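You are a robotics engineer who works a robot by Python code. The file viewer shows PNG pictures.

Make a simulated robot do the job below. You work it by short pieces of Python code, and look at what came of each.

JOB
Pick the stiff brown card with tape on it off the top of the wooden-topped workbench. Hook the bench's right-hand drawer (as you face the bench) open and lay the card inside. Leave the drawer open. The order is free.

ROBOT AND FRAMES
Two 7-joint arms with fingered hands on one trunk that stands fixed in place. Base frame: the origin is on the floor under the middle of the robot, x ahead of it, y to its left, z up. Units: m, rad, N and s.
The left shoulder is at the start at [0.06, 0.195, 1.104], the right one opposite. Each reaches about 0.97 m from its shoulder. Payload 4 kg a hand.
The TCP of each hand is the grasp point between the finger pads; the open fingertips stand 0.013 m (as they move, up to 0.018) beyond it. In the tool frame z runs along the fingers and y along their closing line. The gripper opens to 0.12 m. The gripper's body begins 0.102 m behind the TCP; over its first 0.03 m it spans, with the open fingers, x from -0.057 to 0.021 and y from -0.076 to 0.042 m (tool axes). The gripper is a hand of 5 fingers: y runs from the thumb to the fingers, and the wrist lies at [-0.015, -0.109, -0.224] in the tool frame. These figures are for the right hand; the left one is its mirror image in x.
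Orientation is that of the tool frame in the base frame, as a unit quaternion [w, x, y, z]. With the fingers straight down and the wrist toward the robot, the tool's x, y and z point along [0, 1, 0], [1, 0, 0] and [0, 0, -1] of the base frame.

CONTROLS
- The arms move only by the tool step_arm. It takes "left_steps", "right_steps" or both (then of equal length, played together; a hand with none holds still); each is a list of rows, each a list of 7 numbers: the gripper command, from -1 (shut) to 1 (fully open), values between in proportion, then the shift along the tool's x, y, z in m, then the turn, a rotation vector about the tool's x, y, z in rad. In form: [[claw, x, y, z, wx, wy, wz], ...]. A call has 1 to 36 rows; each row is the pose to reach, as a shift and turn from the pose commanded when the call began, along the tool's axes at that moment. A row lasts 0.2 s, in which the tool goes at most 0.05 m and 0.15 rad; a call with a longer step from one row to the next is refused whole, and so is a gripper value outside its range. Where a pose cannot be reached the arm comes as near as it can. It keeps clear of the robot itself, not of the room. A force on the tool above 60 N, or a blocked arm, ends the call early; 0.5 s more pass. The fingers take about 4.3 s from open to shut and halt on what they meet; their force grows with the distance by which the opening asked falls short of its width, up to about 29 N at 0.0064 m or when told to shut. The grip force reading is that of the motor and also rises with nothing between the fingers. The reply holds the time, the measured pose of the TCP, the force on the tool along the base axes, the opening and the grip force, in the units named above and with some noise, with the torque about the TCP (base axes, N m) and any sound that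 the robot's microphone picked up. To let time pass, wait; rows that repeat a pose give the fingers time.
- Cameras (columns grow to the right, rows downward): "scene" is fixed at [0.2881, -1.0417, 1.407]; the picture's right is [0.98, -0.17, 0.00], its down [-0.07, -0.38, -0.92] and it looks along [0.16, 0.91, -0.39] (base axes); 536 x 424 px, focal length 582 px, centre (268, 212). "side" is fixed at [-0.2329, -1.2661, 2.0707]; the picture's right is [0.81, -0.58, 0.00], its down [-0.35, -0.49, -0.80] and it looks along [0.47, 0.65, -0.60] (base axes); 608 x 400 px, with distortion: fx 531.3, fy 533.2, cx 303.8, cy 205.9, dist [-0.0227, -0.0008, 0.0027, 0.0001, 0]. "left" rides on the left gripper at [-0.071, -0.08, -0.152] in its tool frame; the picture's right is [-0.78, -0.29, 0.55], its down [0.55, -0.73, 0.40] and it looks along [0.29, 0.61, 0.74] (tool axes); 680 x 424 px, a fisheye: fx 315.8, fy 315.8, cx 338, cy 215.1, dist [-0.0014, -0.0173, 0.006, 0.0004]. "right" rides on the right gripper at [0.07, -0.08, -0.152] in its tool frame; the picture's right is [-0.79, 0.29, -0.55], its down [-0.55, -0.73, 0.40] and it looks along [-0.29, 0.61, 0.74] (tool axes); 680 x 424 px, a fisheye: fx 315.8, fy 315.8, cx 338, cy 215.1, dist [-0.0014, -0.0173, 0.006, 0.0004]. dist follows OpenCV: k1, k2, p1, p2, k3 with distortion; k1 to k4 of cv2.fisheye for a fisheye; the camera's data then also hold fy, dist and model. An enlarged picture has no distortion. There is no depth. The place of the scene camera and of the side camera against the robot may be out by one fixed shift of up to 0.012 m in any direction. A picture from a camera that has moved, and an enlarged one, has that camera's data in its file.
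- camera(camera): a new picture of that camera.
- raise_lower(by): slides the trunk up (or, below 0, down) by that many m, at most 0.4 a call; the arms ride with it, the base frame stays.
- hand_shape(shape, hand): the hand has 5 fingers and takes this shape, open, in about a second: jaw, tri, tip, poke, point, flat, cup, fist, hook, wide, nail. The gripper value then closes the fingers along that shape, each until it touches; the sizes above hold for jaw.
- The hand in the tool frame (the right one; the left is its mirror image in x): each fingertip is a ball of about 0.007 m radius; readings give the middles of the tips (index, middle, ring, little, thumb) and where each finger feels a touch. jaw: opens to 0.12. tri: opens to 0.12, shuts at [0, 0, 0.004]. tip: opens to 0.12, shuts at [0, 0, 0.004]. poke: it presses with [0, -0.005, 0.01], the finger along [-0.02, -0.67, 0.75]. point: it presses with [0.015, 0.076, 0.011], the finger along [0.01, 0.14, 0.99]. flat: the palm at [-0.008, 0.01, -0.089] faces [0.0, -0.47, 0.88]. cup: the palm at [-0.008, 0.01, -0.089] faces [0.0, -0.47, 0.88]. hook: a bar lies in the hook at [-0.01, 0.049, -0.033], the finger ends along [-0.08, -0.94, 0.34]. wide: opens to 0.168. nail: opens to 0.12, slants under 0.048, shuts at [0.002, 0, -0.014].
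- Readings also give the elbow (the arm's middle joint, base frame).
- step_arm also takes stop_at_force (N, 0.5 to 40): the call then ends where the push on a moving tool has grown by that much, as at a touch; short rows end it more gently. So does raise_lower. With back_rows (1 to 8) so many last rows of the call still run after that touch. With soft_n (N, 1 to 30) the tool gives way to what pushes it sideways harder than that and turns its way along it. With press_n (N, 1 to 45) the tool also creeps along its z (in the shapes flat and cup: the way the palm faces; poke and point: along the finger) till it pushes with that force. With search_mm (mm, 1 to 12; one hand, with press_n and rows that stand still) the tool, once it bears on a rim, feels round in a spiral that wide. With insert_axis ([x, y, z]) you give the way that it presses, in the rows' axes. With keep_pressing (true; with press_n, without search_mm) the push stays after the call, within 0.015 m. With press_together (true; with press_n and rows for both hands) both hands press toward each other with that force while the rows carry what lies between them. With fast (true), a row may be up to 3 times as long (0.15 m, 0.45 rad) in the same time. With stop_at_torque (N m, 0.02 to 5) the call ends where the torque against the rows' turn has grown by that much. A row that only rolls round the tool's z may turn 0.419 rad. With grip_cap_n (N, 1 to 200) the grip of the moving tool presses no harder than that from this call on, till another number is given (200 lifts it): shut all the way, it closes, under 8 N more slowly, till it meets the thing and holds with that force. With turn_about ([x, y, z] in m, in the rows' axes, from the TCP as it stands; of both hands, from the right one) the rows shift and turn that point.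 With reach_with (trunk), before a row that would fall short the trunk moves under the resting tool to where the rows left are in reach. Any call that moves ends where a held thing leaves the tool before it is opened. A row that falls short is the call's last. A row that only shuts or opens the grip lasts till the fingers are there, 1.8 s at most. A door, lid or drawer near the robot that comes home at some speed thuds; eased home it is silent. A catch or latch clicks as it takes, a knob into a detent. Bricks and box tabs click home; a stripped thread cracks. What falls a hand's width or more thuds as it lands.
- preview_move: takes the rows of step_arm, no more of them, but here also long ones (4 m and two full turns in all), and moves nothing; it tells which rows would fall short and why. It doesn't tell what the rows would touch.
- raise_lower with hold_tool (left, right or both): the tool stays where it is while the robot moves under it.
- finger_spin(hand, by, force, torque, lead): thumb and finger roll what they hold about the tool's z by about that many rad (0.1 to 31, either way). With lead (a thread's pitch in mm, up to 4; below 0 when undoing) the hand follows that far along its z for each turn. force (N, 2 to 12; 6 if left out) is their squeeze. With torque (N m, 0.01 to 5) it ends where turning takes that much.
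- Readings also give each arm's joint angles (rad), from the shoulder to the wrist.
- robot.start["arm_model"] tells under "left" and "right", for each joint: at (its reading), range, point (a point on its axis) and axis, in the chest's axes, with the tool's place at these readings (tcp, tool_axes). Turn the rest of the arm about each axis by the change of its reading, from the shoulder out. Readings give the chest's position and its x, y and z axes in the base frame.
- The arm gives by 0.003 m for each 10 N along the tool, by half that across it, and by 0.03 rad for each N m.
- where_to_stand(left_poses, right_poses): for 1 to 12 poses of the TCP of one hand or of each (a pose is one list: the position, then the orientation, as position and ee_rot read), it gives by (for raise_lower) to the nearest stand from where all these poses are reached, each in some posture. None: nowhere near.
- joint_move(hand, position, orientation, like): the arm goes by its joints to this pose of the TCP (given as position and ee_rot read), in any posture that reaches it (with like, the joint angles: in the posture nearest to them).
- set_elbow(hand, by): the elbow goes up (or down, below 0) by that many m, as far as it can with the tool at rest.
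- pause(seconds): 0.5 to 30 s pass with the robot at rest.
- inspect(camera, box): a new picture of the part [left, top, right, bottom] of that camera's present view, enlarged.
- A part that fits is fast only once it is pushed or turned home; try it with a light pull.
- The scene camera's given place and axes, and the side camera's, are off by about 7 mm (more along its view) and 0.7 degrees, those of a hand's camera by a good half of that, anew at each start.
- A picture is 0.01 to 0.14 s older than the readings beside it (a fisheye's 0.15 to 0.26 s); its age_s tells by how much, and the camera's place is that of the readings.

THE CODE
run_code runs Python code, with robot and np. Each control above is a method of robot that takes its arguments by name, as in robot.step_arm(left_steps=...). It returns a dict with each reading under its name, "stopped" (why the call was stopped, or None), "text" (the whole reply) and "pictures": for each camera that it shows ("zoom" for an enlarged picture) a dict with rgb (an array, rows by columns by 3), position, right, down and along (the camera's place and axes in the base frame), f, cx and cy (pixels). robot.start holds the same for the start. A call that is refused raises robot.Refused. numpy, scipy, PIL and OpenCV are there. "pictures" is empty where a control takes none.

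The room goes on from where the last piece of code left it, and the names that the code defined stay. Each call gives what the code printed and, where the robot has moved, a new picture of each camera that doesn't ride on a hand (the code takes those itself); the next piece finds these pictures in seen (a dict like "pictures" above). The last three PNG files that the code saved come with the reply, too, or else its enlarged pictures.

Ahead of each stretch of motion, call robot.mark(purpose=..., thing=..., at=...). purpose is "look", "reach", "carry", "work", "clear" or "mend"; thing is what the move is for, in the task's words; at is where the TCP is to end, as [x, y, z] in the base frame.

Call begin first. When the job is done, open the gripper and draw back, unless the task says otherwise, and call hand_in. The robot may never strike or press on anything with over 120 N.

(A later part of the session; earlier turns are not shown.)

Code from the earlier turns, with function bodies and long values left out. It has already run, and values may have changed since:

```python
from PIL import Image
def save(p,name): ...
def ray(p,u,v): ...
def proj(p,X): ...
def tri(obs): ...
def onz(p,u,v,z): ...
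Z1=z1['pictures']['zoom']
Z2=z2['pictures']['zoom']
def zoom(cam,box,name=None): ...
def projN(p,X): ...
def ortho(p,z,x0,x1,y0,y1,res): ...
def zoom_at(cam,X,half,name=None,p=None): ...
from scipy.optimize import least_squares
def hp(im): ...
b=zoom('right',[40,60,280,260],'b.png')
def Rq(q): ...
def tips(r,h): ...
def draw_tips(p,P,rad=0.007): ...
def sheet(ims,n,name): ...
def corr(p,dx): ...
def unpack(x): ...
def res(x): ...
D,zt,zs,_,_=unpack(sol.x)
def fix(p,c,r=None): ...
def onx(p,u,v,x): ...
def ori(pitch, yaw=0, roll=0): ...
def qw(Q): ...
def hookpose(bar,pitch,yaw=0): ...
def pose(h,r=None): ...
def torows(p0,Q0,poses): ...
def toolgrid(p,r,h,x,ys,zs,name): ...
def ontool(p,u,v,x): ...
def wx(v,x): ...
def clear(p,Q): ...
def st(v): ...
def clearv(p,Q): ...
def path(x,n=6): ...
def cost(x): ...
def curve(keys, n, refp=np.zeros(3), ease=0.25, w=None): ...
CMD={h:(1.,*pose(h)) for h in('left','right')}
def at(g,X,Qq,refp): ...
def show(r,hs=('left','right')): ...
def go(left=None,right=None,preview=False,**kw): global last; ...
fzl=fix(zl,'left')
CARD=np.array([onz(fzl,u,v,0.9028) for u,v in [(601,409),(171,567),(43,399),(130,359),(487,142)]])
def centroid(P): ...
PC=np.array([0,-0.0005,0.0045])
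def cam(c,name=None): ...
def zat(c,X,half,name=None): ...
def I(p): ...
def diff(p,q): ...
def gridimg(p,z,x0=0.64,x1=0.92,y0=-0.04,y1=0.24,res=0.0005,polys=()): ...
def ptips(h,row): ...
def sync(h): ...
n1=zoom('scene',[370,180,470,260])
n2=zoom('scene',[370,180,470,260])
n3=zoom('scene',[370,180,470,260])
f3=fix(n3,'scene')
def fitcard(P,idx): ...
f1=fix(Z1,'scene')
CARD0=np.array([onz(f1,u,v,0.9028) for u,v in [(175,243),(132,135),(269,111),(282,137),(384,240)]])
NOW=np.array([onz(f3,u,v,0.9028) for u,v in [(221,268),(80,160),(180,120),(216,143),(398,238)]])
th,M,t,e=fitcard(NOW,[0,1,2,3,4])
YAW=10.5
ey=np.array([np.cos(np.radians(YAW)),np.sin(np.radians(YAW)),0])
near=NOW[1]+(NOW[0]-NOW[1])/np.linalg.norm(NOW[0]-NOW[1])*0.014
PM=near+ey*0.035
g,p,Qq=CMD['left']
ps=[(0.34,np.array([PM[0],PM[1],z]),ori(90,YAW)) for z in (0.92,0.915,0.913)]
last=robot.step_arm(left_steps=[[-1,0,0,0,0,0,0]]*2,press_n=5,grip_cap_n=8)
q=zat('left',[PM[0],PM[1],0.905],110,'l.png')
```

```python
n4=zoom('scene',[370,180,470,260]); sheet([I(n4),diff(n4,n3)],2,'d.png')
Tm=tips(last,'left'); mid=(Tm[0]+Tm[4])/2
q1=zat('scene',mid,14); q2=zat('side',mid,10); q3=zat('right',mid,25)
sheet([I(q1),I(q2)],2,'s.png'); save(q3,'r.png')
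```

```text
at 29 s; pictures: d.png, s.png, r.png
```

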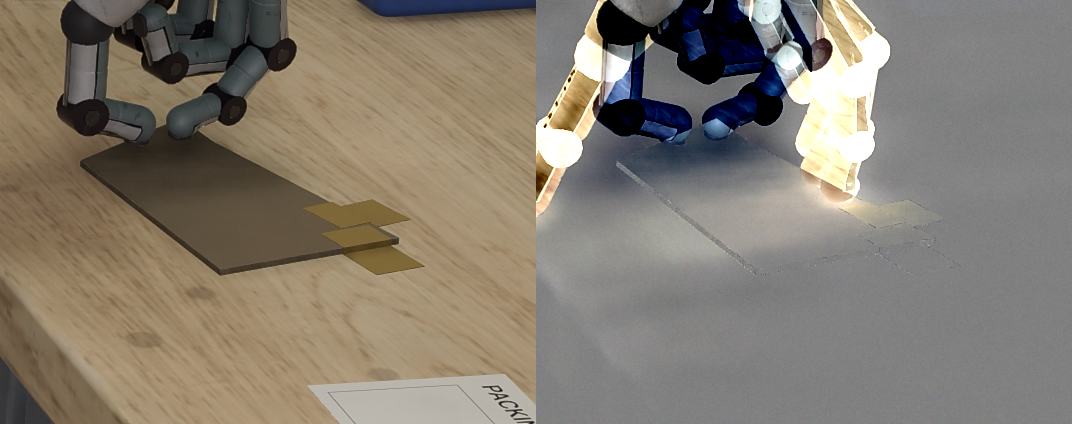

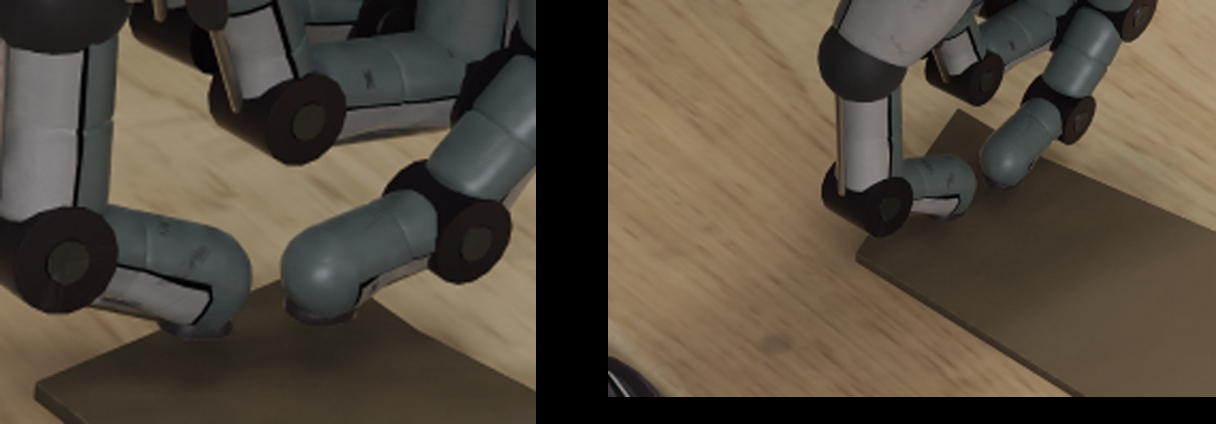

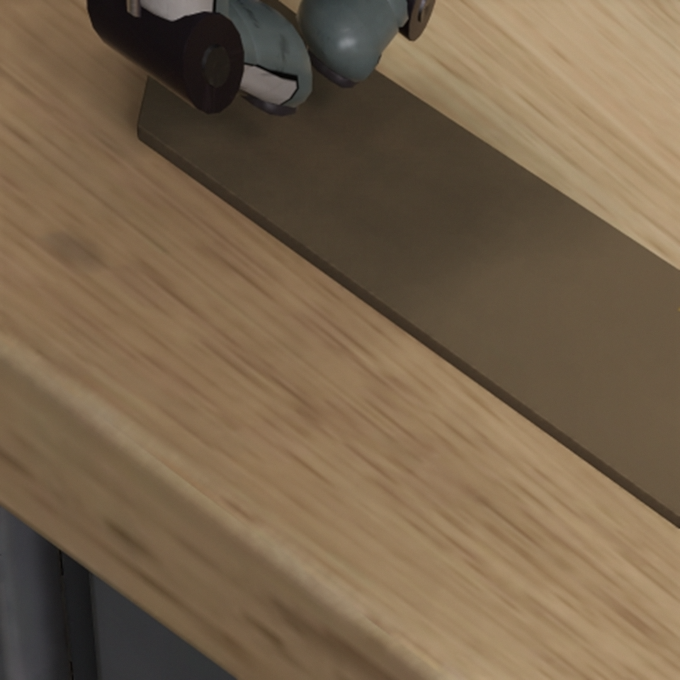

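```python
from scipy.ndimage import map_coordinates
def edgepos(p,a,b,ch=2,w=4):
    im=np.asarray(p['rgb']).astype(float)[...,ch]; a=np.array(a,float);b=np.array(b,float); d=(b-a)/np.linalg.norm(b-a); n=np.array([-d[1],d[0]])
    ts=np.linspace(0,1,60); ss=np.linspace(-w,w,8*w+1)
    Pn=a+(b-a)*ts[:,None,None]+n*ss[None,:,None]
    prof=map_coordinates(im,[Pn[...,1],Pn[...,0]],order=1).mean(0)
    return ss,prof
def shift(p,q,a,b,w=5):
    ss,f=edgepos(p,a,b,w=w);_,g=edgepos(q,a,b,w=w)
    o=least_squares(lambda x:(np.interp(ss-x[0],ss,f)*x[1]+x[2]-g)[4:-4],[0.01,1,0]); return o.x[0]
E={'near A':((90,170),(125,197)),'near D':((180,239),(215,266)),'AB':((95,154),(130,140)),'DC':((235,268),(330,252)),'flap2 far':((398,250),(420,264)),'flap2 near':((350,256),(372,271)),'flap1 far':((378,203),(406,217))}
for nm,(p,q) in {'n1>n2':(n1,n2),'n2>n3':(n2,n3),'n3>n4':(n3,n4),'n1>n4':(n1,n4)}.items():
    print(nm,{k:round(shift(p,q,*v),2) for k,v in E.items()})
d2=zoom('side',[290,145,390,215]); r2=zoom('right',[40,60,280,260])
ims=[]
for p,q,c in ((Z2,d2,'side'),(b,r2,'right')):
    A_=gridimg(fix(p,c),0.9015,0.80,0.91,-0.01,0.10,0.00018); B_=gridimg(corr(dict(p,rgb=q['rgb']),D[c]),0.9015,0.80,0.91,-0.01,0.10,0.00018); ims.append(Image.blend(A_,B_,0.5))
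sheet(ims,2,'o.png')
```

```text
n1>n2 {'near A': np.float64(0.01), 'near D': np.float64(0.25), 'AB': np.float64(-0.05), 'DC': np.float64(-0.01), 'flap2 far': np.float64(0.17), 'flap2 near': np.float64(0.1), 'flap1 far': np.float64(0.11)}
n2>n3 {'near A': np.float64(-0.03), 'near D': np.float64(-0.09), 'AB': np.float64(0.02), 'DC': np.float64(0.02), 'flap2 far': np.float64(-0.07), 'flap2 near': np.float64(-0.07), 'flap1 far': np.float64(-0.0)}
n3>n4 {'near A': np.float64(-0.0), 'near D': np.float64(-0.1), 'AB': np.float64(0.11), 'DC': np.float64(-0.01), 'flap2 far': np.float64(-0.09), 'flap2 near': np.float64(-0.03), 'flap1 far': np.float64(-0.11)}
n1>n4 {'near A': np.float64(-0.03), 'near D': np.float64(-0.0), 'AB': np.float64(0.08), 'DC': np.float64(0.0), 'flap2 far': np.float64(0.01), 'flap2 near': np.float64(-0.01), 'flap1 far': np.float64(-0.01)}
at 29 s; pictures: o.png
```

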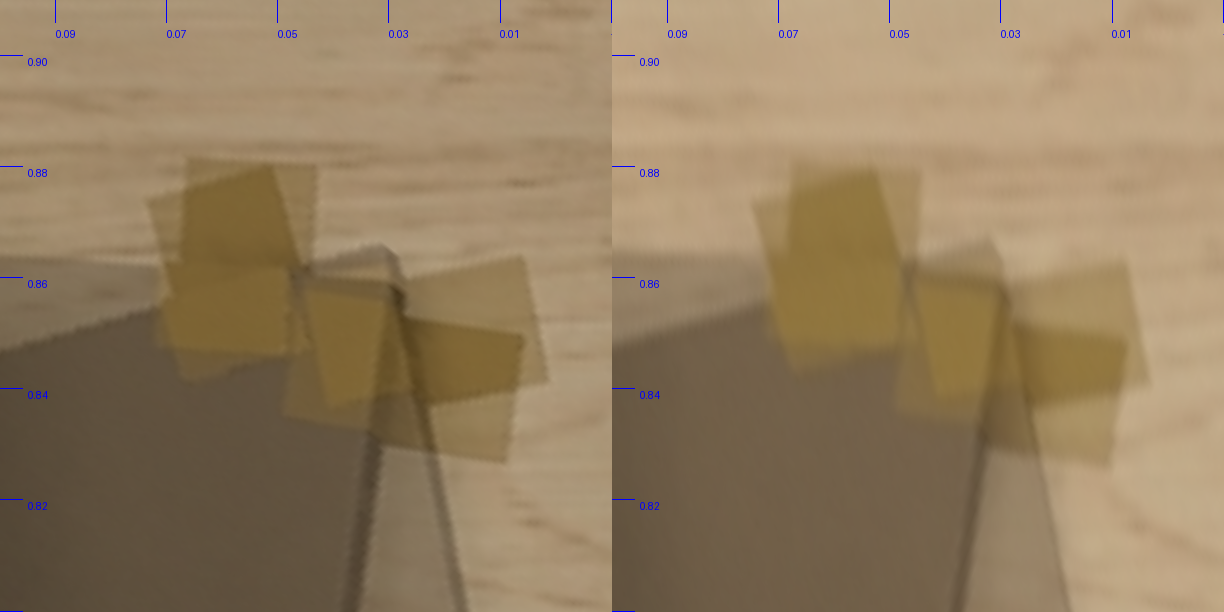

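```python
MH=np.array([0.0102,0.0418,-0.0084])
tg=at(1,[0.867,0.088,0.940],ori(90,6),MH)
robot.mark(purpose='mend',thing='the stiff brown card with tape on it',at=list(map(float,tg[1]-[0,0,0.031])))
g,p,Qq=CMD['left']
ps=curve([CMD['left'],(-0.9,p+[0.003,-0.008,0.015],ori(90,10)),(-0.6,*tg[1:])],5)
go(left=ps,grip_cap_n=200)
last=robot.hand_shape(shape='hook',hand='left'); show(last,['left']); CMD['left']=(1.,*CMD['left'][1:])
MH=np.array(last['left_fingertips'][1])
ps=[at(1,[0.867,0.088,z],ori(90,6),MH) for z in (0.932,0.921,0.914,0.911,0.909,0.9075)]
go(left=ps)
print(tips(last,'left'))
q=zat('scene',[0.86,0.088,0.912],18); draw_tips(q,tips(last,'left')).save('s.png')
q=zat('left',[0.855,0.085,0.903],60,'l.png')
```

```text
t 30.7 stopped None
  left_position: [0.8284, 0.0736, 0.9313]
  left_ee_rot: [-0.004, 0.668, 0.744, -0.001]
  left_wrist_force: [-0.3, -0.9, -0.9]
  left_ft_torque: [-0.05, 0.02, -0.02]
  left_finger_gap: 0.0231
  left_finger_force: 0.0
  left_shape: nail
  left_fingertips: [[-0.0015, 0.0185, -0.0127], [0.0074, -0.0071, -0.0558], [0.0231, -0.0095, -0.0655], [0.0372, -0.011, -0.0725], [-0.0006, -0.0197, -0.0139]]
  left_joint angles: [-0.244, 1.058, 0.009, 1.131, -1.002, 0.602, 0.988]
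  left_elbow: [0.3753, 0.1693, 1.2655]
  left joints allow a turn about the tool's z of: [1.047, -0.698]
t 32.3 stopped None
  left_position: [0.8263, 0.074, 0.9307]
  left_ee_rot: [-0.003, 0.668, 0.744, 0.0]
  left_wrist_force: [-0.7, 0.4, 0.1]
  left_ft_torque: [0.01, 0.0, 0.01]
  left_finger_gap: 0.04
  left_finger_force: 0.0
  left_shape: hook
  left_fingertips: [[-0.0076, 0.0395, -0.0147], [0.0101, 0.044, -0.0072], [0.0279, 0.036, -0.0131], [0.0461, 0.0288, -0.0312], [-0.0563, 0.0683, -0.0478]]
  left_joint angles: [-0.244, 1.058, 0.007, 1.133, -1.004, 0.6, 0.99]
  left_elbow: [0.3754, 0.1659, 1.262]
t 33.9 stopped None
  left_position: [0.8251, 0.0713, 0.9006]
  left_ee_rot: [-0.003, 0.668, 0.744, 0.0]
  left_wrist_force: [0.2, -0.4, 0.7]
  left_ft_torque: [0.02, -0.01, -0.01]
  left_finger_gap: 0.04
  left_finger_force: 0.0
  left_shape: hook
  left_fingertips: [[-0.0082, 0.0375, -0.0168], [0.0105, 0.0411, -0.01], [0.028, 0.0356, -0.015], [0.0461, 0.0259, -0.0331], [-0.0559, 0.0652, -0.0474]]
  left_joint angles: [-0.251, 1.091, -0.042, 1.159, -1.025, 0.536, 1.045]
  left_elbow: [0.3813, 0.1645, 1.253]
  left joints allow a turn about the tool's z of: [1.047, -0.873]
[[0.8633 0.0671 0.9172]
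 [0.8649 0.0861 0.9105]
 [0.8576 0.1029 0.9156]
 [0.8461 0.1198 0.9338]
 [0.8961 0.0225 0.9475]]
at 34 s; pictures: scene, side, s.png, l.png
```

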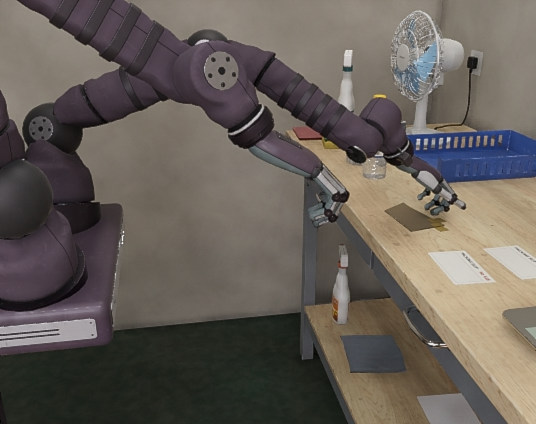

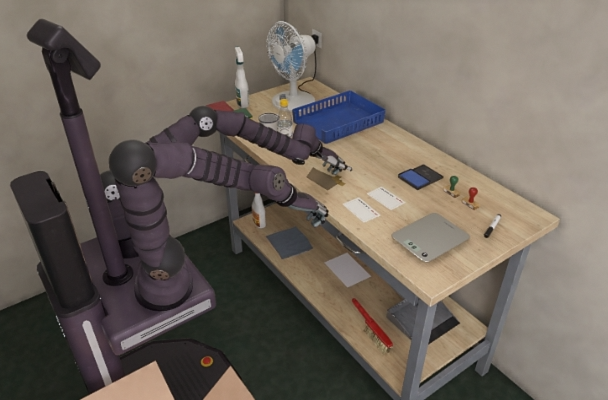

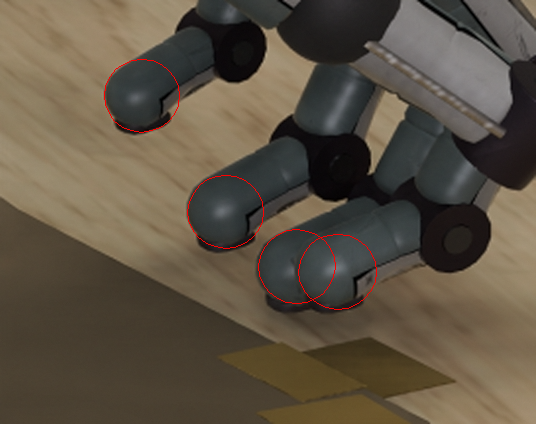

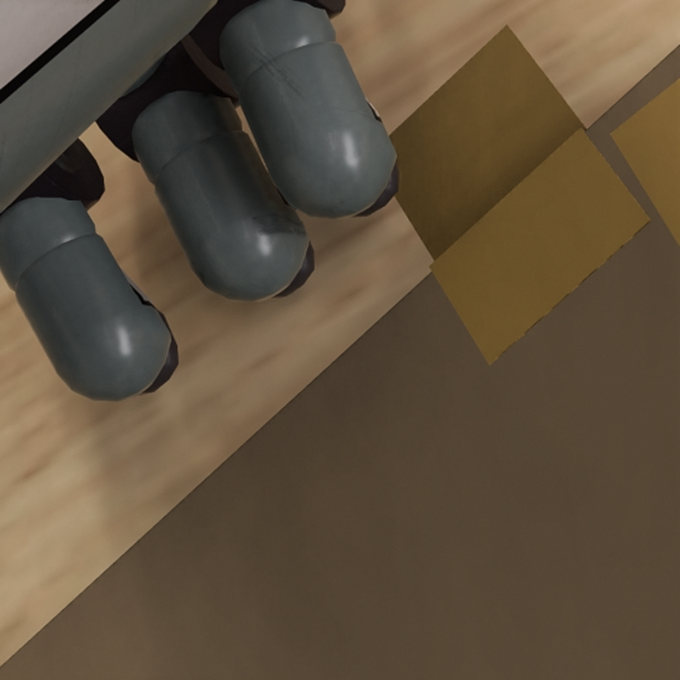

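```python
robot.mark(purpose='work',thing='the stiff brown card with tape on it',at=[0.70,0.04,0.898])
g,p,Qq=CMD['left']
go(left=[(1,p+[0,0,-0.002],Qq),(1,p+[0,0,-0.0035],Qq)])
print(tips(last,'left'))
if 'left_touch' in last['text']:
    g,p,Qq=CMD['left']; u=-np.array([np.cos(np.radians(15)),np.sin(np.radians(15)),0])
    go(left=[(1,p+u*s_,Qq) for s_ in np.linspace(0.004,0.026,6)],stop_at_force=12)
    print(tips(last,'left'))
n5=zoom('scene',[370,180,470,260]); sheet([I(n5),diff(n5,n4)],2,'d.png')
q=zat('left',tips(last,'left')[1],70,'l.png')
```

```text
t 34.6 stopped None
  left_position: [0.8242, 0.0726, 0.8981]
  left_ee_rot: [-0.003, 0.668, 0.744, 0.0]
  left_wrist_force: [0.4, 0.4, 0.2]
  left_ft_torque: [0.02, -0.02, -0.02]
  left_finger_gap: 0.0398
  left_finger_force: 0.1
  left_shape: hook
  left_fingertips: [[-0.0082, 0.0375, -0.0168], [0.0105, 0.0411, -0.01], [0.028, 0.0356, -0.015], [0.0461, 0.0259, -0.0331], [-0.0559, 0.0652, -0.0474]]
  left_joint angles: [-0.251, 1.096, -0.045, 1.157, -1.026, 0.531, 1.049]
  left_elbow: [0.382, 0.1627, 1.2533]
  left joints allow a turn about the tool's z of: [1.047, -0.873]
[[0.8624 0.0684 0.9147]
 [0.864  0.0874 0.908 ]
 [0.8567 0.1042 0.9131]
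 [0.8452 0.1211 0.9313]
 [0.8952 0.0238 0.945 ]]
at 35 s; pictures: scene, side, d.png, l.png
```

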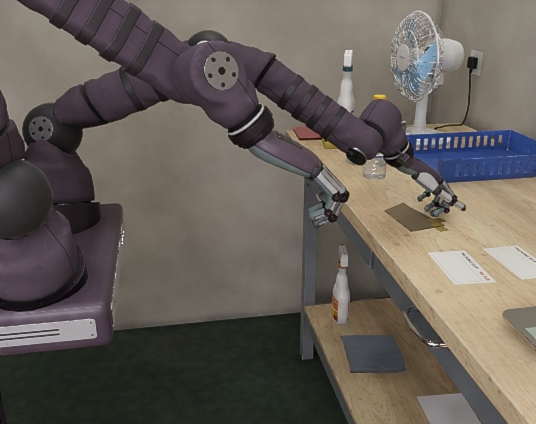

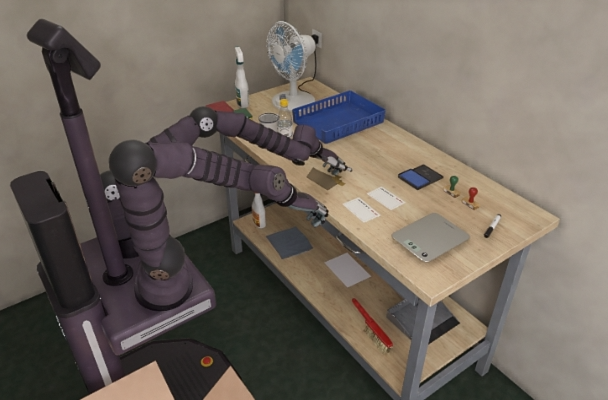

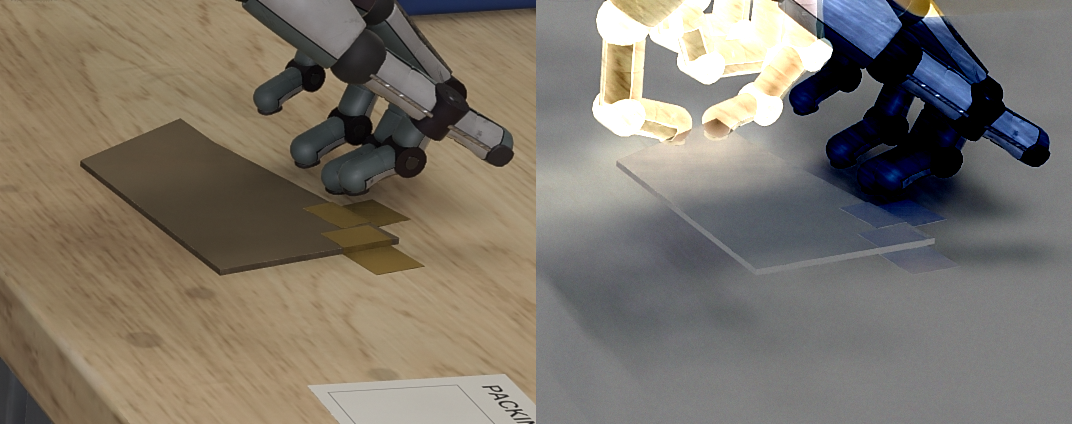

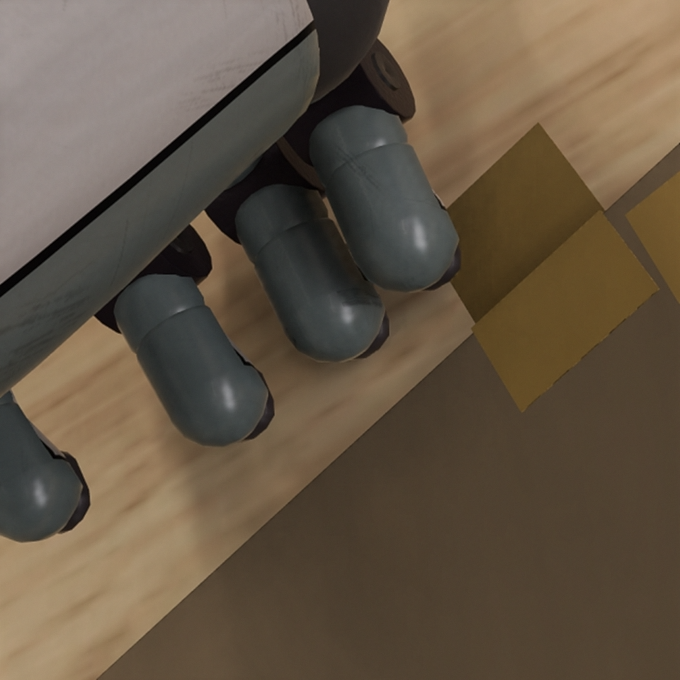

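```python
for k in range(2):
    g,p,Qq=CMD['left']
    go(left=[(1,p+[0,0,-0.0015],Qq)])
    print(tips(last,'left'))
    if 'left_touch' in last['text']: break
if 'left_touch' in last['text']:
    g,p,Qq=CMD['left']; u=-np.array([np.cos(np.radians(15)),np.sin(np.radians(15)),0])
    go(left=[(1,p+u*s_,Qq) for s_ in np.linspace(0.004,0.024,6)],stop_at_force=12)
    print(tips(last,'left'))
n5=zoom('scene',[370,180,470,260]); sheet([I(n5),diff(n5,n4)],2,'d.png')
q=zat('left',tips(last,'left')[1],70,'l.png')
```

```text
t 35.0 stopped None
  left_position: [0.8238, 0.0725, 0.8977]
  left_ee_rot: [-0.002, 0.669, 0.743, 0.0]
  left_wrist_force: [0.2, -1.1, 2.3]
  left_ft_torque: [0.05, -0.07, 0.0]
  left_finger_gap: 0.0398
  left_finger_force: 0.2
  left_shape: hook
  left_fingertips: [[-0.0082, 0.0375, -0.0168], [0.0098, 0.0415, -0.0101], [0.028, 0.0356, -0.015], [0.0461, 0.0259, -0.0331], [-0.0559, 0.0652, -0.0474]]
  left_touch: [-, [0.0094, 0.0367, -0.0027], -, -, -]
  left_joint angles: [-0.255, 1.096, -0.052, 1.162, -1.03, 0.525, 1.056]
  left_elbow: [0.3807, 0.1622, 1.2531]
  left joints allow a turn about the tool's z of: [1.047, -0.873]
[[0.862  0.0682 0.9144]
 [0.8641 0.0866 0.9077]
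 [0.8563 0.104  0.9127]
 [0.8448 0.121  0.9309]
 [0.8946 0.0236 0.9448]]
t 37.2 stopped stopped in row 6 (left hand): the force on the tool changed by as much as was asked; the commanded pose now lies on the row's line, as far along as the tool got
  left_position: [0.8051, 0.0699, 0.8989]
  left_ee_rot: [-0.001, 0.669, 0.743, 0.005]
  left_wrist_force: [-0.4, 0.6, -0.4]
  left_ft_torque: [0.02, 0.02, 0.0]
  left_finger_gap: 0.0388
  left_finger_force: 0.0
  left_shape: hook
  left_fingertips: [[-0.0082, 0.0375, -0.0168], [0.0099, 0.0299, -0.0116], [0.028, 0.0356, -0.015], [0.0461, 0.0259, -0.0331], [-0.0559, 0.0652, -0.0474]]
  left_joint angles: [-0.318, 1.037, -0.14, 1.297, -1.061, 0.454, 1.159]
  left_elbow: [0.3673, 0.1573, 1.2715]
  left joints allow a turn about the tool's z of: [1.222, -1.047]
  stopped in row 6 (left hand): the force on the tool changed by as much as was asked; the commanded pose now lies on the row's line, as far along as the tool got
[[0.8432 0.0655 0.9159]
 [0.8337 0.0828 0.9108]
 [0.8375 0.1013 0.9143]
 [0.8259 0.1182 0.9325]
 [0.8755 0.0207 0.9462]]
at 37 s; pictures: scene, side, d.png, l.png
```

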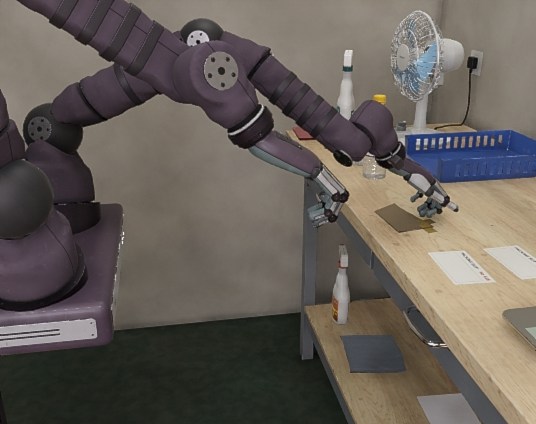

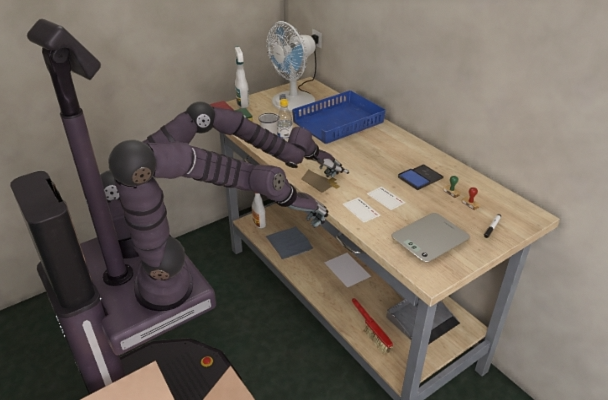

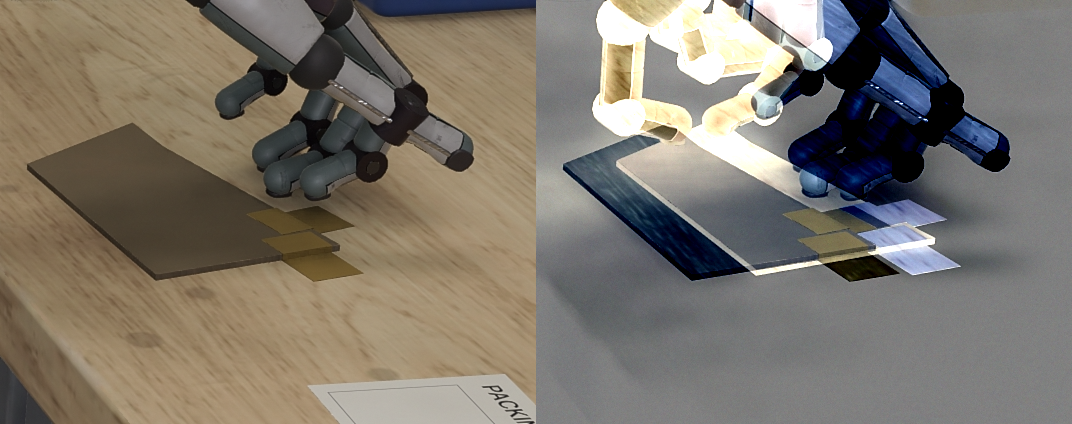

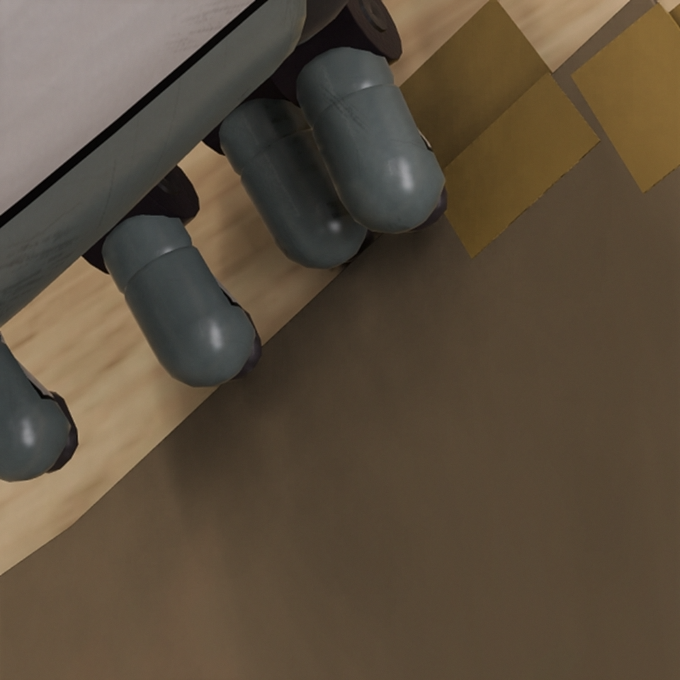

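```python
sync('left'); print(CMD['left'][1]+CMD['left'][2].apply([0.0102,0.0413,-0.01]))
c0=centroid(CARD)[0]; LOC=CARD[:,:2]-c0
def poly(x): c,s_=np.cos(x[2]),np.sin(x[2]); return LOC@np.array([[c,s_],[-s_,c]])+x[:2]
def cardpose(P,idx):
    A_=LOC[idx];B_=np.array(P)[:,:2];a0=A_-A_.mean(0);b0=B_-B_.mean(0)
    th=np.arctan2((a0[:,0]*b0[:,1]-a0[:,1]*b0[:,0]).sum(),(a0*b0).sum()); M=np.array([[np.cos(th),-np.sin(th)],[np.sin(th),np.cos(th)]])
    return np.r_[B_.mean(0)-M@A_.mean(0),th]
f5=fix(n5,'scene')
CP=cardpose([onz(f5,u,v,0.9028) for u,v in [(157,274),(27,164),(132,124),(339,245)]],[0,1,2,4]); print(CP,np.degrees(CP[2]),poly(CP))
def look(CP):
    global QL,QR,QS,QD
    X=[CP[0],CP[1],0.903]
    QL=zat('left',X,130);QR=zat('right',X,55);QS=zat('scene',X,40);QD=zat('side',X,32)
    sheet([gridimg(p,0.9028,0.62,0.88,-0.06,0.22,polys=[(poly(CP),(255,0,0))]) for p in (QL,QR,QS,QD)],2,'o.png')
look(CP)
```

```text
cmd [0.8057 0.0694 0.9002] meas [0.8051 0.0699 0.8989] drot [-0.0041 -0.0025  0.0007]
[0.8456 0.0839 0.9105]
[0.7865 0.0819 0.3181] 18.226554457231664 [[0.754  0.0118]
 [0.7437 0.1306]
 [0.8062 0.1694]
 [0.8096 0.1391]
 [0.8379 0.0264]]
at 37 s; pictures: scene, side, o.png
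```

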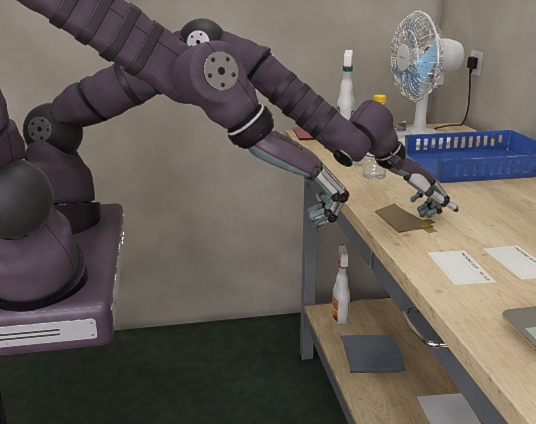

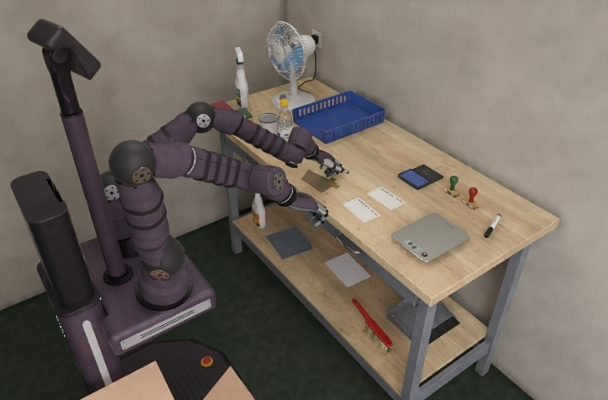

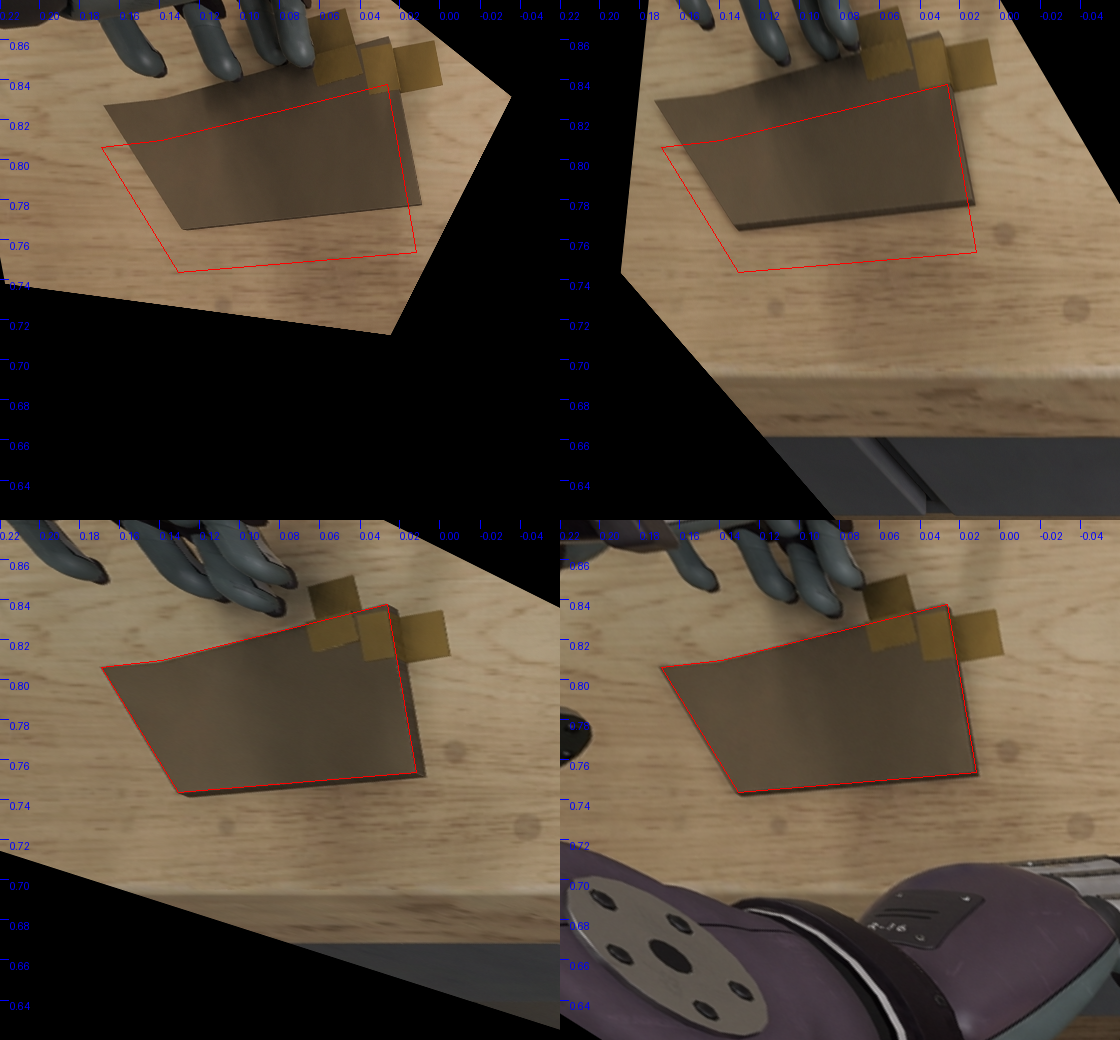

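```python
MH=np.array([0.0102,0.0413,-0.01])
ps=[at(1,X,ori(pt,6),MH) for X,pt in [((0.8456,0.084,0.9105),93),((0.845,0.084,0.910),97),((0.843,0.084,0.9085),100),((0.839,0.084,0.907),101),((0.834,0.084,0.906),101)]]
ps+=[at(1,(x,0.084,0.906),ori(101,6),MH) for x in np.linspace(0.829,0.799,7)]
go(left=ps,preview=True)
go(left=ps,stop_at_force=7)
print(tips(last,'left'))
n6=zoom('scene',[340,180,440,260],'s.png')
q=zat('left',tips(last,'left')[1],90,'l.png')
```

```text
every row is in reach
left fingertips at the last pose, as now bent (base frame): [[0.799, 0.066, 0.913], [0.787, 0.083, 0.91], [0.793, 0.101, 0.912], [0.785, 0.118, 0.932], [0.837, 0.021, 0.938]]
t 40.1 stopped None
  left_position: [0.7594, 0.0687, 0.9044]
  left_ee_rot: [-0.063, 0.667, 0.739, -0.068]
  left_wrist_force: [1.2, -0.5, 3.3]
  left_ft_torque: [0.07, -0.19, 0.0]
  left_finger_gap: 0.0402
  left_finger_force: 0.1
  left_shape: hook
  left_fingertips: [[-0.0082, 0.0375, -0.0168], [0.0104, 0.0416, -0.0096], [0.028, 0.0356, -0.015], [0.0461, 0.0259, -0.0331], [-0.0559, 0.0652, -0.0474]]
  left_touch: [-, [0.0101, 0.0446, -0.0023], -, -, -]
  left_joint angles: [-0.23, 0.984, 0.052, 1.29, -0.894, 0.681, 0.935]
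  left_elbow: [0.3649, 0.1814, 1.2793]
  left joints allow a turn about the tool's z of: [1.222, -1.047]
[[0.8    0.0646 0.914 ]
 [0.8008 0.0834 0.9062]
 [0.7941 0.1004 0.9126]
 [0.7861 0.1177 0.9323]
 [0.8376 0.0204 0.9388]]
at 40 s; pictures: scene, side, s.png, l.png
```

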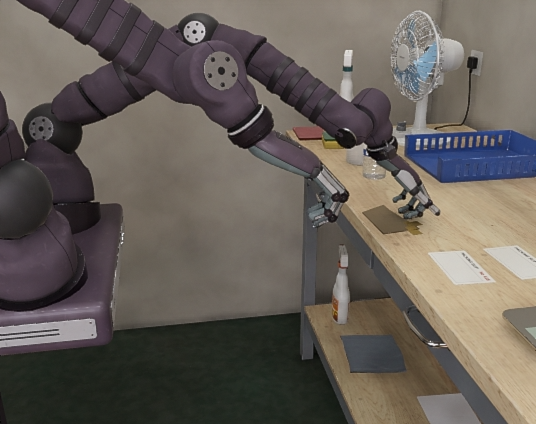

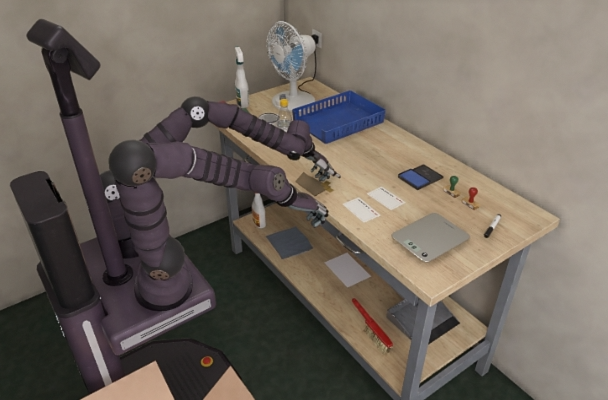

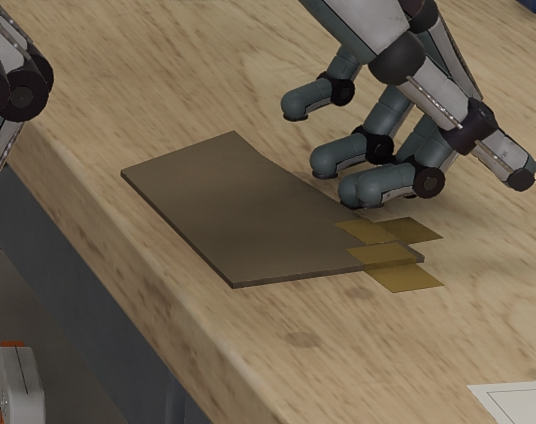

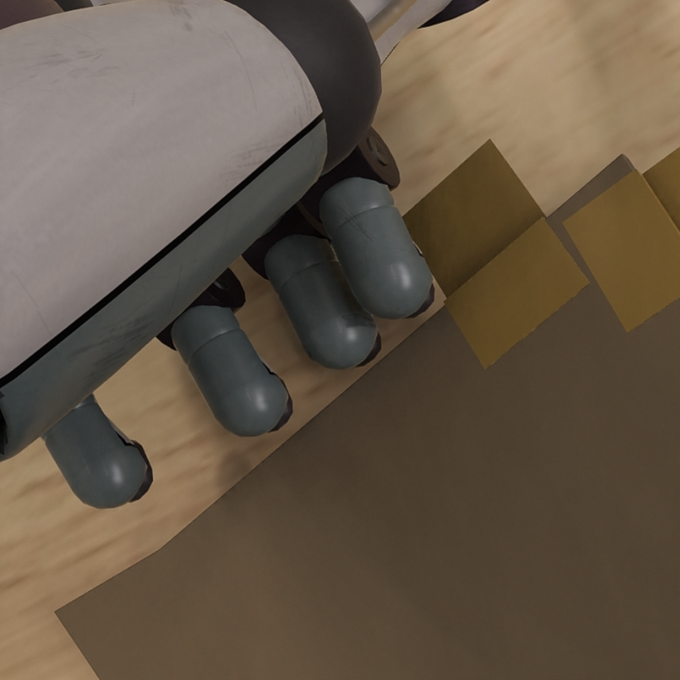

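```python
f6=fix(n6,'scene')
CP=cardpose([onz(f6,u,v,0.9028) for u,v in [(233,283),(121,171),(234,131),(423,257)]],[0,1,2,4]); print(CP,np.degrees(CP[2]),poly(CP))
look(CP)
```

```text
[0.7544 0.0783 0.2745] 15.728526288177445 [[0.7188 0.0097]
 [0.7137 0.1288]
 [0.7779 0.1648]
 [0.78   0.1344]
 [0.8033 0.0206]]
at 40 s; pictures: o.png
```

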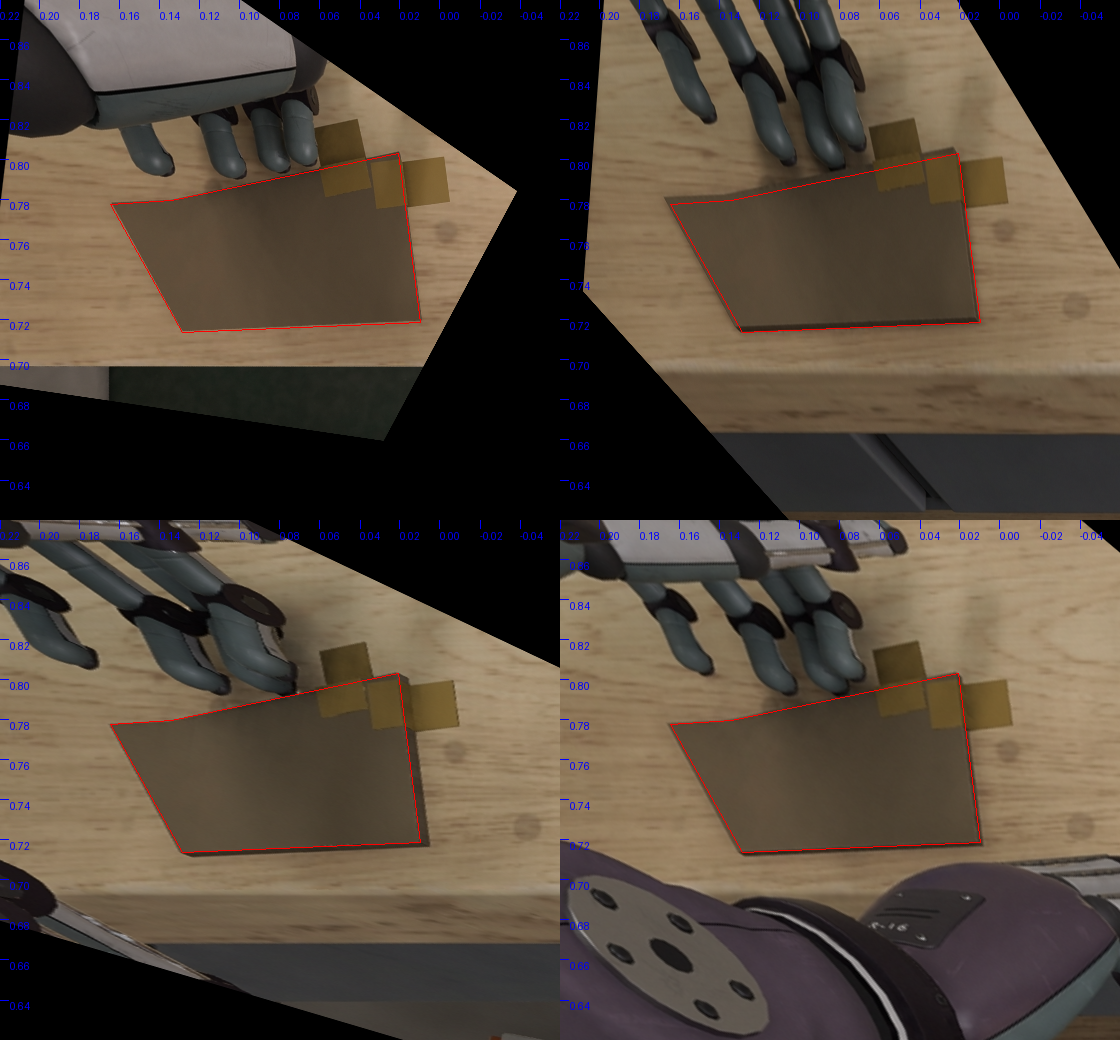

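```python
robot.mark(purpose='work',thing='the stiff brown card with tape on it',at=list(map(float,at(1,(0.753,0.084,0.906),ori(101,6),MH)[1])))
xs=list(np.linspace(0.795,0.759,8))+[0.7555,0.753]
ps=[at(1,(x,0.084,0.9063),ori(101,6),MH) for x in xs]
go(left=ps,stop_at_force=5)
print(tips(last,'left'))
n7=zoom('scene',[330,180,430,260],'s.png')
q=zat('left',tips(last,'left')[1]-[0.04,0,0],130,'l.png')
```

```text
t 42.6 stopped None
  left_position: [0.7126, 0.0693, 0.9063]
  left_ee_rot: [-0.064, 0.666, 0.74, -0.069]
  left_wrist_force: [0.5, -0.1, 2.3]
  left_ft_torque: [0.03, -0.13, 0.0]
  left_finger_gap: 0.0402
  left_finger_force: 0.1
  left_shape: hook
  left_fingertips: [[-0.0082, 0.0375, -0.0168], [0.0104, 0.0416, -0.0096], [0.028, 0.0356, -0.015], [0.0461, 0.0259, -0.0331], [-0.0559, 0.0652, -0.0474]]
  left_touch: [-, [0.0092, 0.0451, -0.0032], -, -, -]
  left_joint angles: [-0.29, 0.86, -0.024, 1.543, -0.951, 0.578, 1.075]
  left_elbow: [0.3422, 0.1854, 1.3189]
  left joints allow a turn about the tool's z of: [1.745, -1.396]
[[0.7532 0.0653 0.9158]
 [0.7539 0.0841 0.908 ]
 [0.7472 0.1011 0.9144]
 [0.7393 0.1184 0.9341]
 [0.791  0.0212 0.9405]]
at 43 s; pictures: scene, side, s.png, l.png
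```

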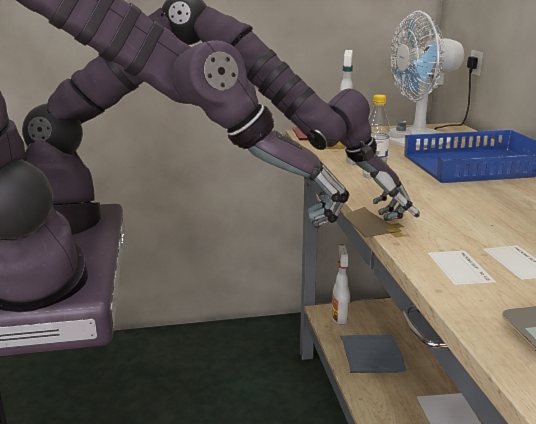

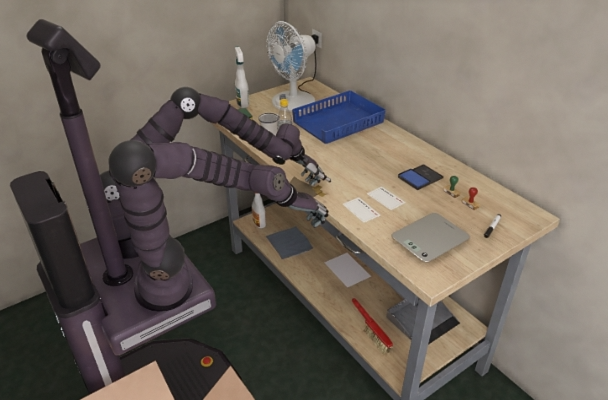

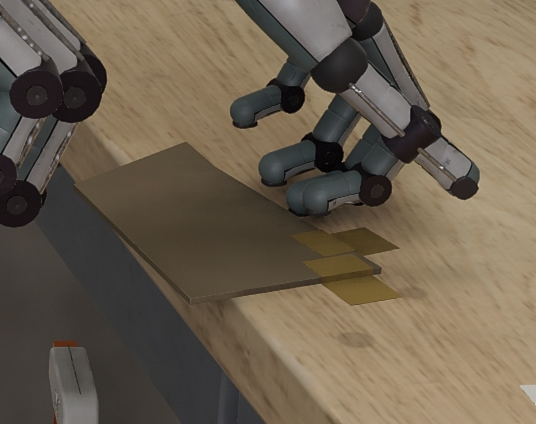

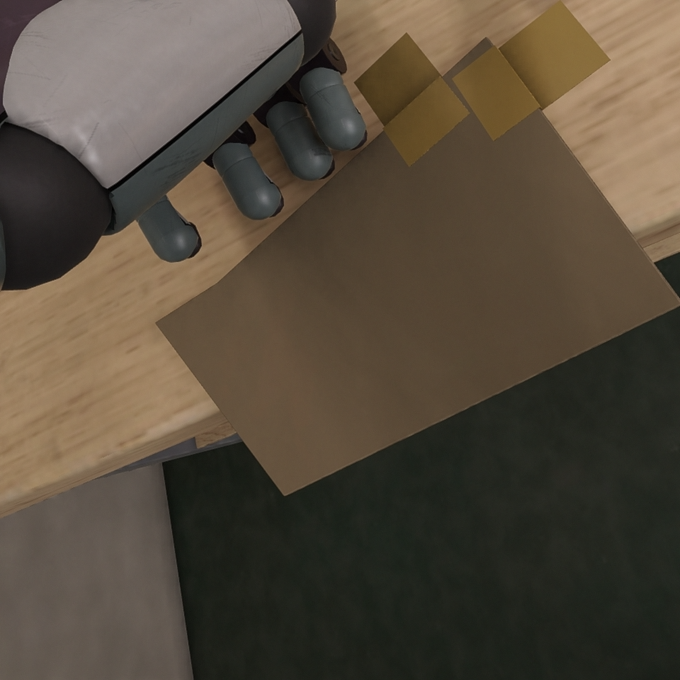

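```python
f7=fix(n7,'scene')
CP=cardpose([onz(f7,u,v,0.9028) for u,v in [(190,298),(76,184),(186,143),(380,268)]],[0,1,2,4]); print(CP,np.degrees(CP[2]),poly(CP))
CPl=cardpose([onz(q,u,v,0.9028) for u,v in [(285,495),(156,322),(487,37)]],[1,2,4]); print(CPl,poly(CPl))
print('edge',onz(q,0,518,0.897),onz(q,230,422,0.897),onz(q,680,232,0.897))
K0=CMD['left']
K1=(1,np.array([0.69,0.072,0.955]),ori(92,5))
K2=(1,np.array([0.625,0.078,0.945]),ori(55,0))
K3=at(-0.2,[0.645,0.078,0.905],ori(18,0),PC)
K4=at(-0.5,[0.684,0.078,0.902],ori(15,0),PC)
go(left=[K1,K2,K3,K4],preview=True)
```

```text
[0.7101 0.0727 0.3134] 17.957552893386076 [[0.6772 0.0028]
 [0.6675 0.1216]
 [0.7302 0.1601]
 [0.7335 0.1298]
 [0.7612 0.017 ]]
[0.7111 0.0733 0.3088] [[0.6779 0.0036]
 [0.6687 0.1224]
 [0.7316 0.1606]
 [0.7347 0.1303]
 [0.7619 0.0174]]
edge [0.693  0.2604 0.897 ] [0.6928 0.1424 0.897 ] [ 0.693  -0.0038  0.897 ]
every row is in reach
left fingertips at the last pose, as now bent (base frame): [[0.673, 0.07, 0.945], [0.682, 0.088, 0.946], [0.674, 0.106, 0.942], [0.655, 0.124, 0.937], [0.651, 0.022, 0.979]]
at 43 s; pictures: scene, side
```

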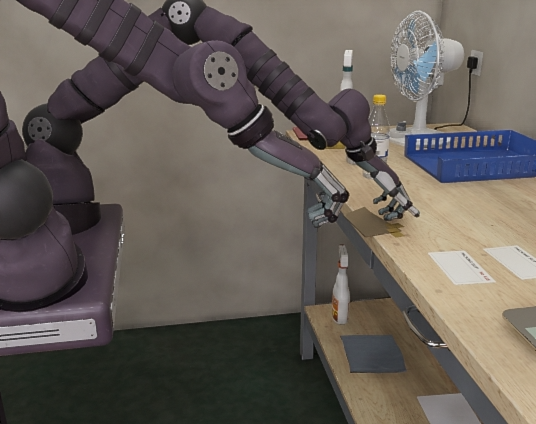

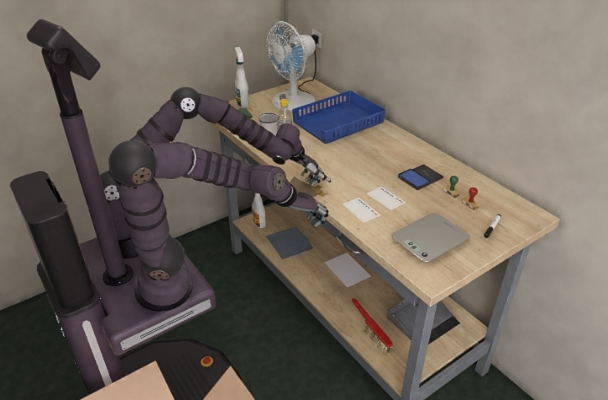

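```python
ps=[at(1,(x,0.084,0.9063),ori(101,6),MH) for x in (0.751,0.749,0.747)]
go(left=ps,stop_at_force=5)
print(tips(last,'left'))
n8=zoom('scene',[330,180,430,260],'s.png')
print({k:round(shift(n7,n8,*v,w=20),2) for k,v in {'near':((100,208),(170,278))}.items()})
```

```text
t 43.9 stopped None
  left_position: [0.7065, 0.0682, 0.9068]
  left_ee_rot: [-0.064, 0.666, 0.74, -0.068]
  left_wrist_force: [1.1, 0.5, 2.8]
  left_ft_torque: [0.05, -0.14, -0.03]
  left_finger_gap: 0.0402
  left_finger_force: 0.0
  left_shape: hook
  left_fingertips: [[-0.0082, 0.0375, -0.0168], [0.0104, 0.0416, -0.0096], [0.028, 0.0356, -0.015], [0.0461, 0.0259, -0.0331], [-0.0559, 0.0652, -0.0474]]
  left_touch: [-, [0.0091, 0.0451, -0.0032], -, -, -]
  left_joint angles: [-0.298, 0.846, -0.033, 1.573, -0.958, 0.565, 1.091]
  left_elbow: [0.3375, 0.1861, 1.3211]
  left joints allow a turn about the tool's z of: [1.745, -1.396]
[[0.7471 0.0642 0.9163]
 [0.7478 0.083  0.9085]
 [0.7411 0.1    0.915 ]
 [0.7331 0.1172 0.9347]
 [0.7848 0.0201 0.941 ]]
{'near': np.float64(6.91)}
at 44 s; pictures: scene, side, s.png
```

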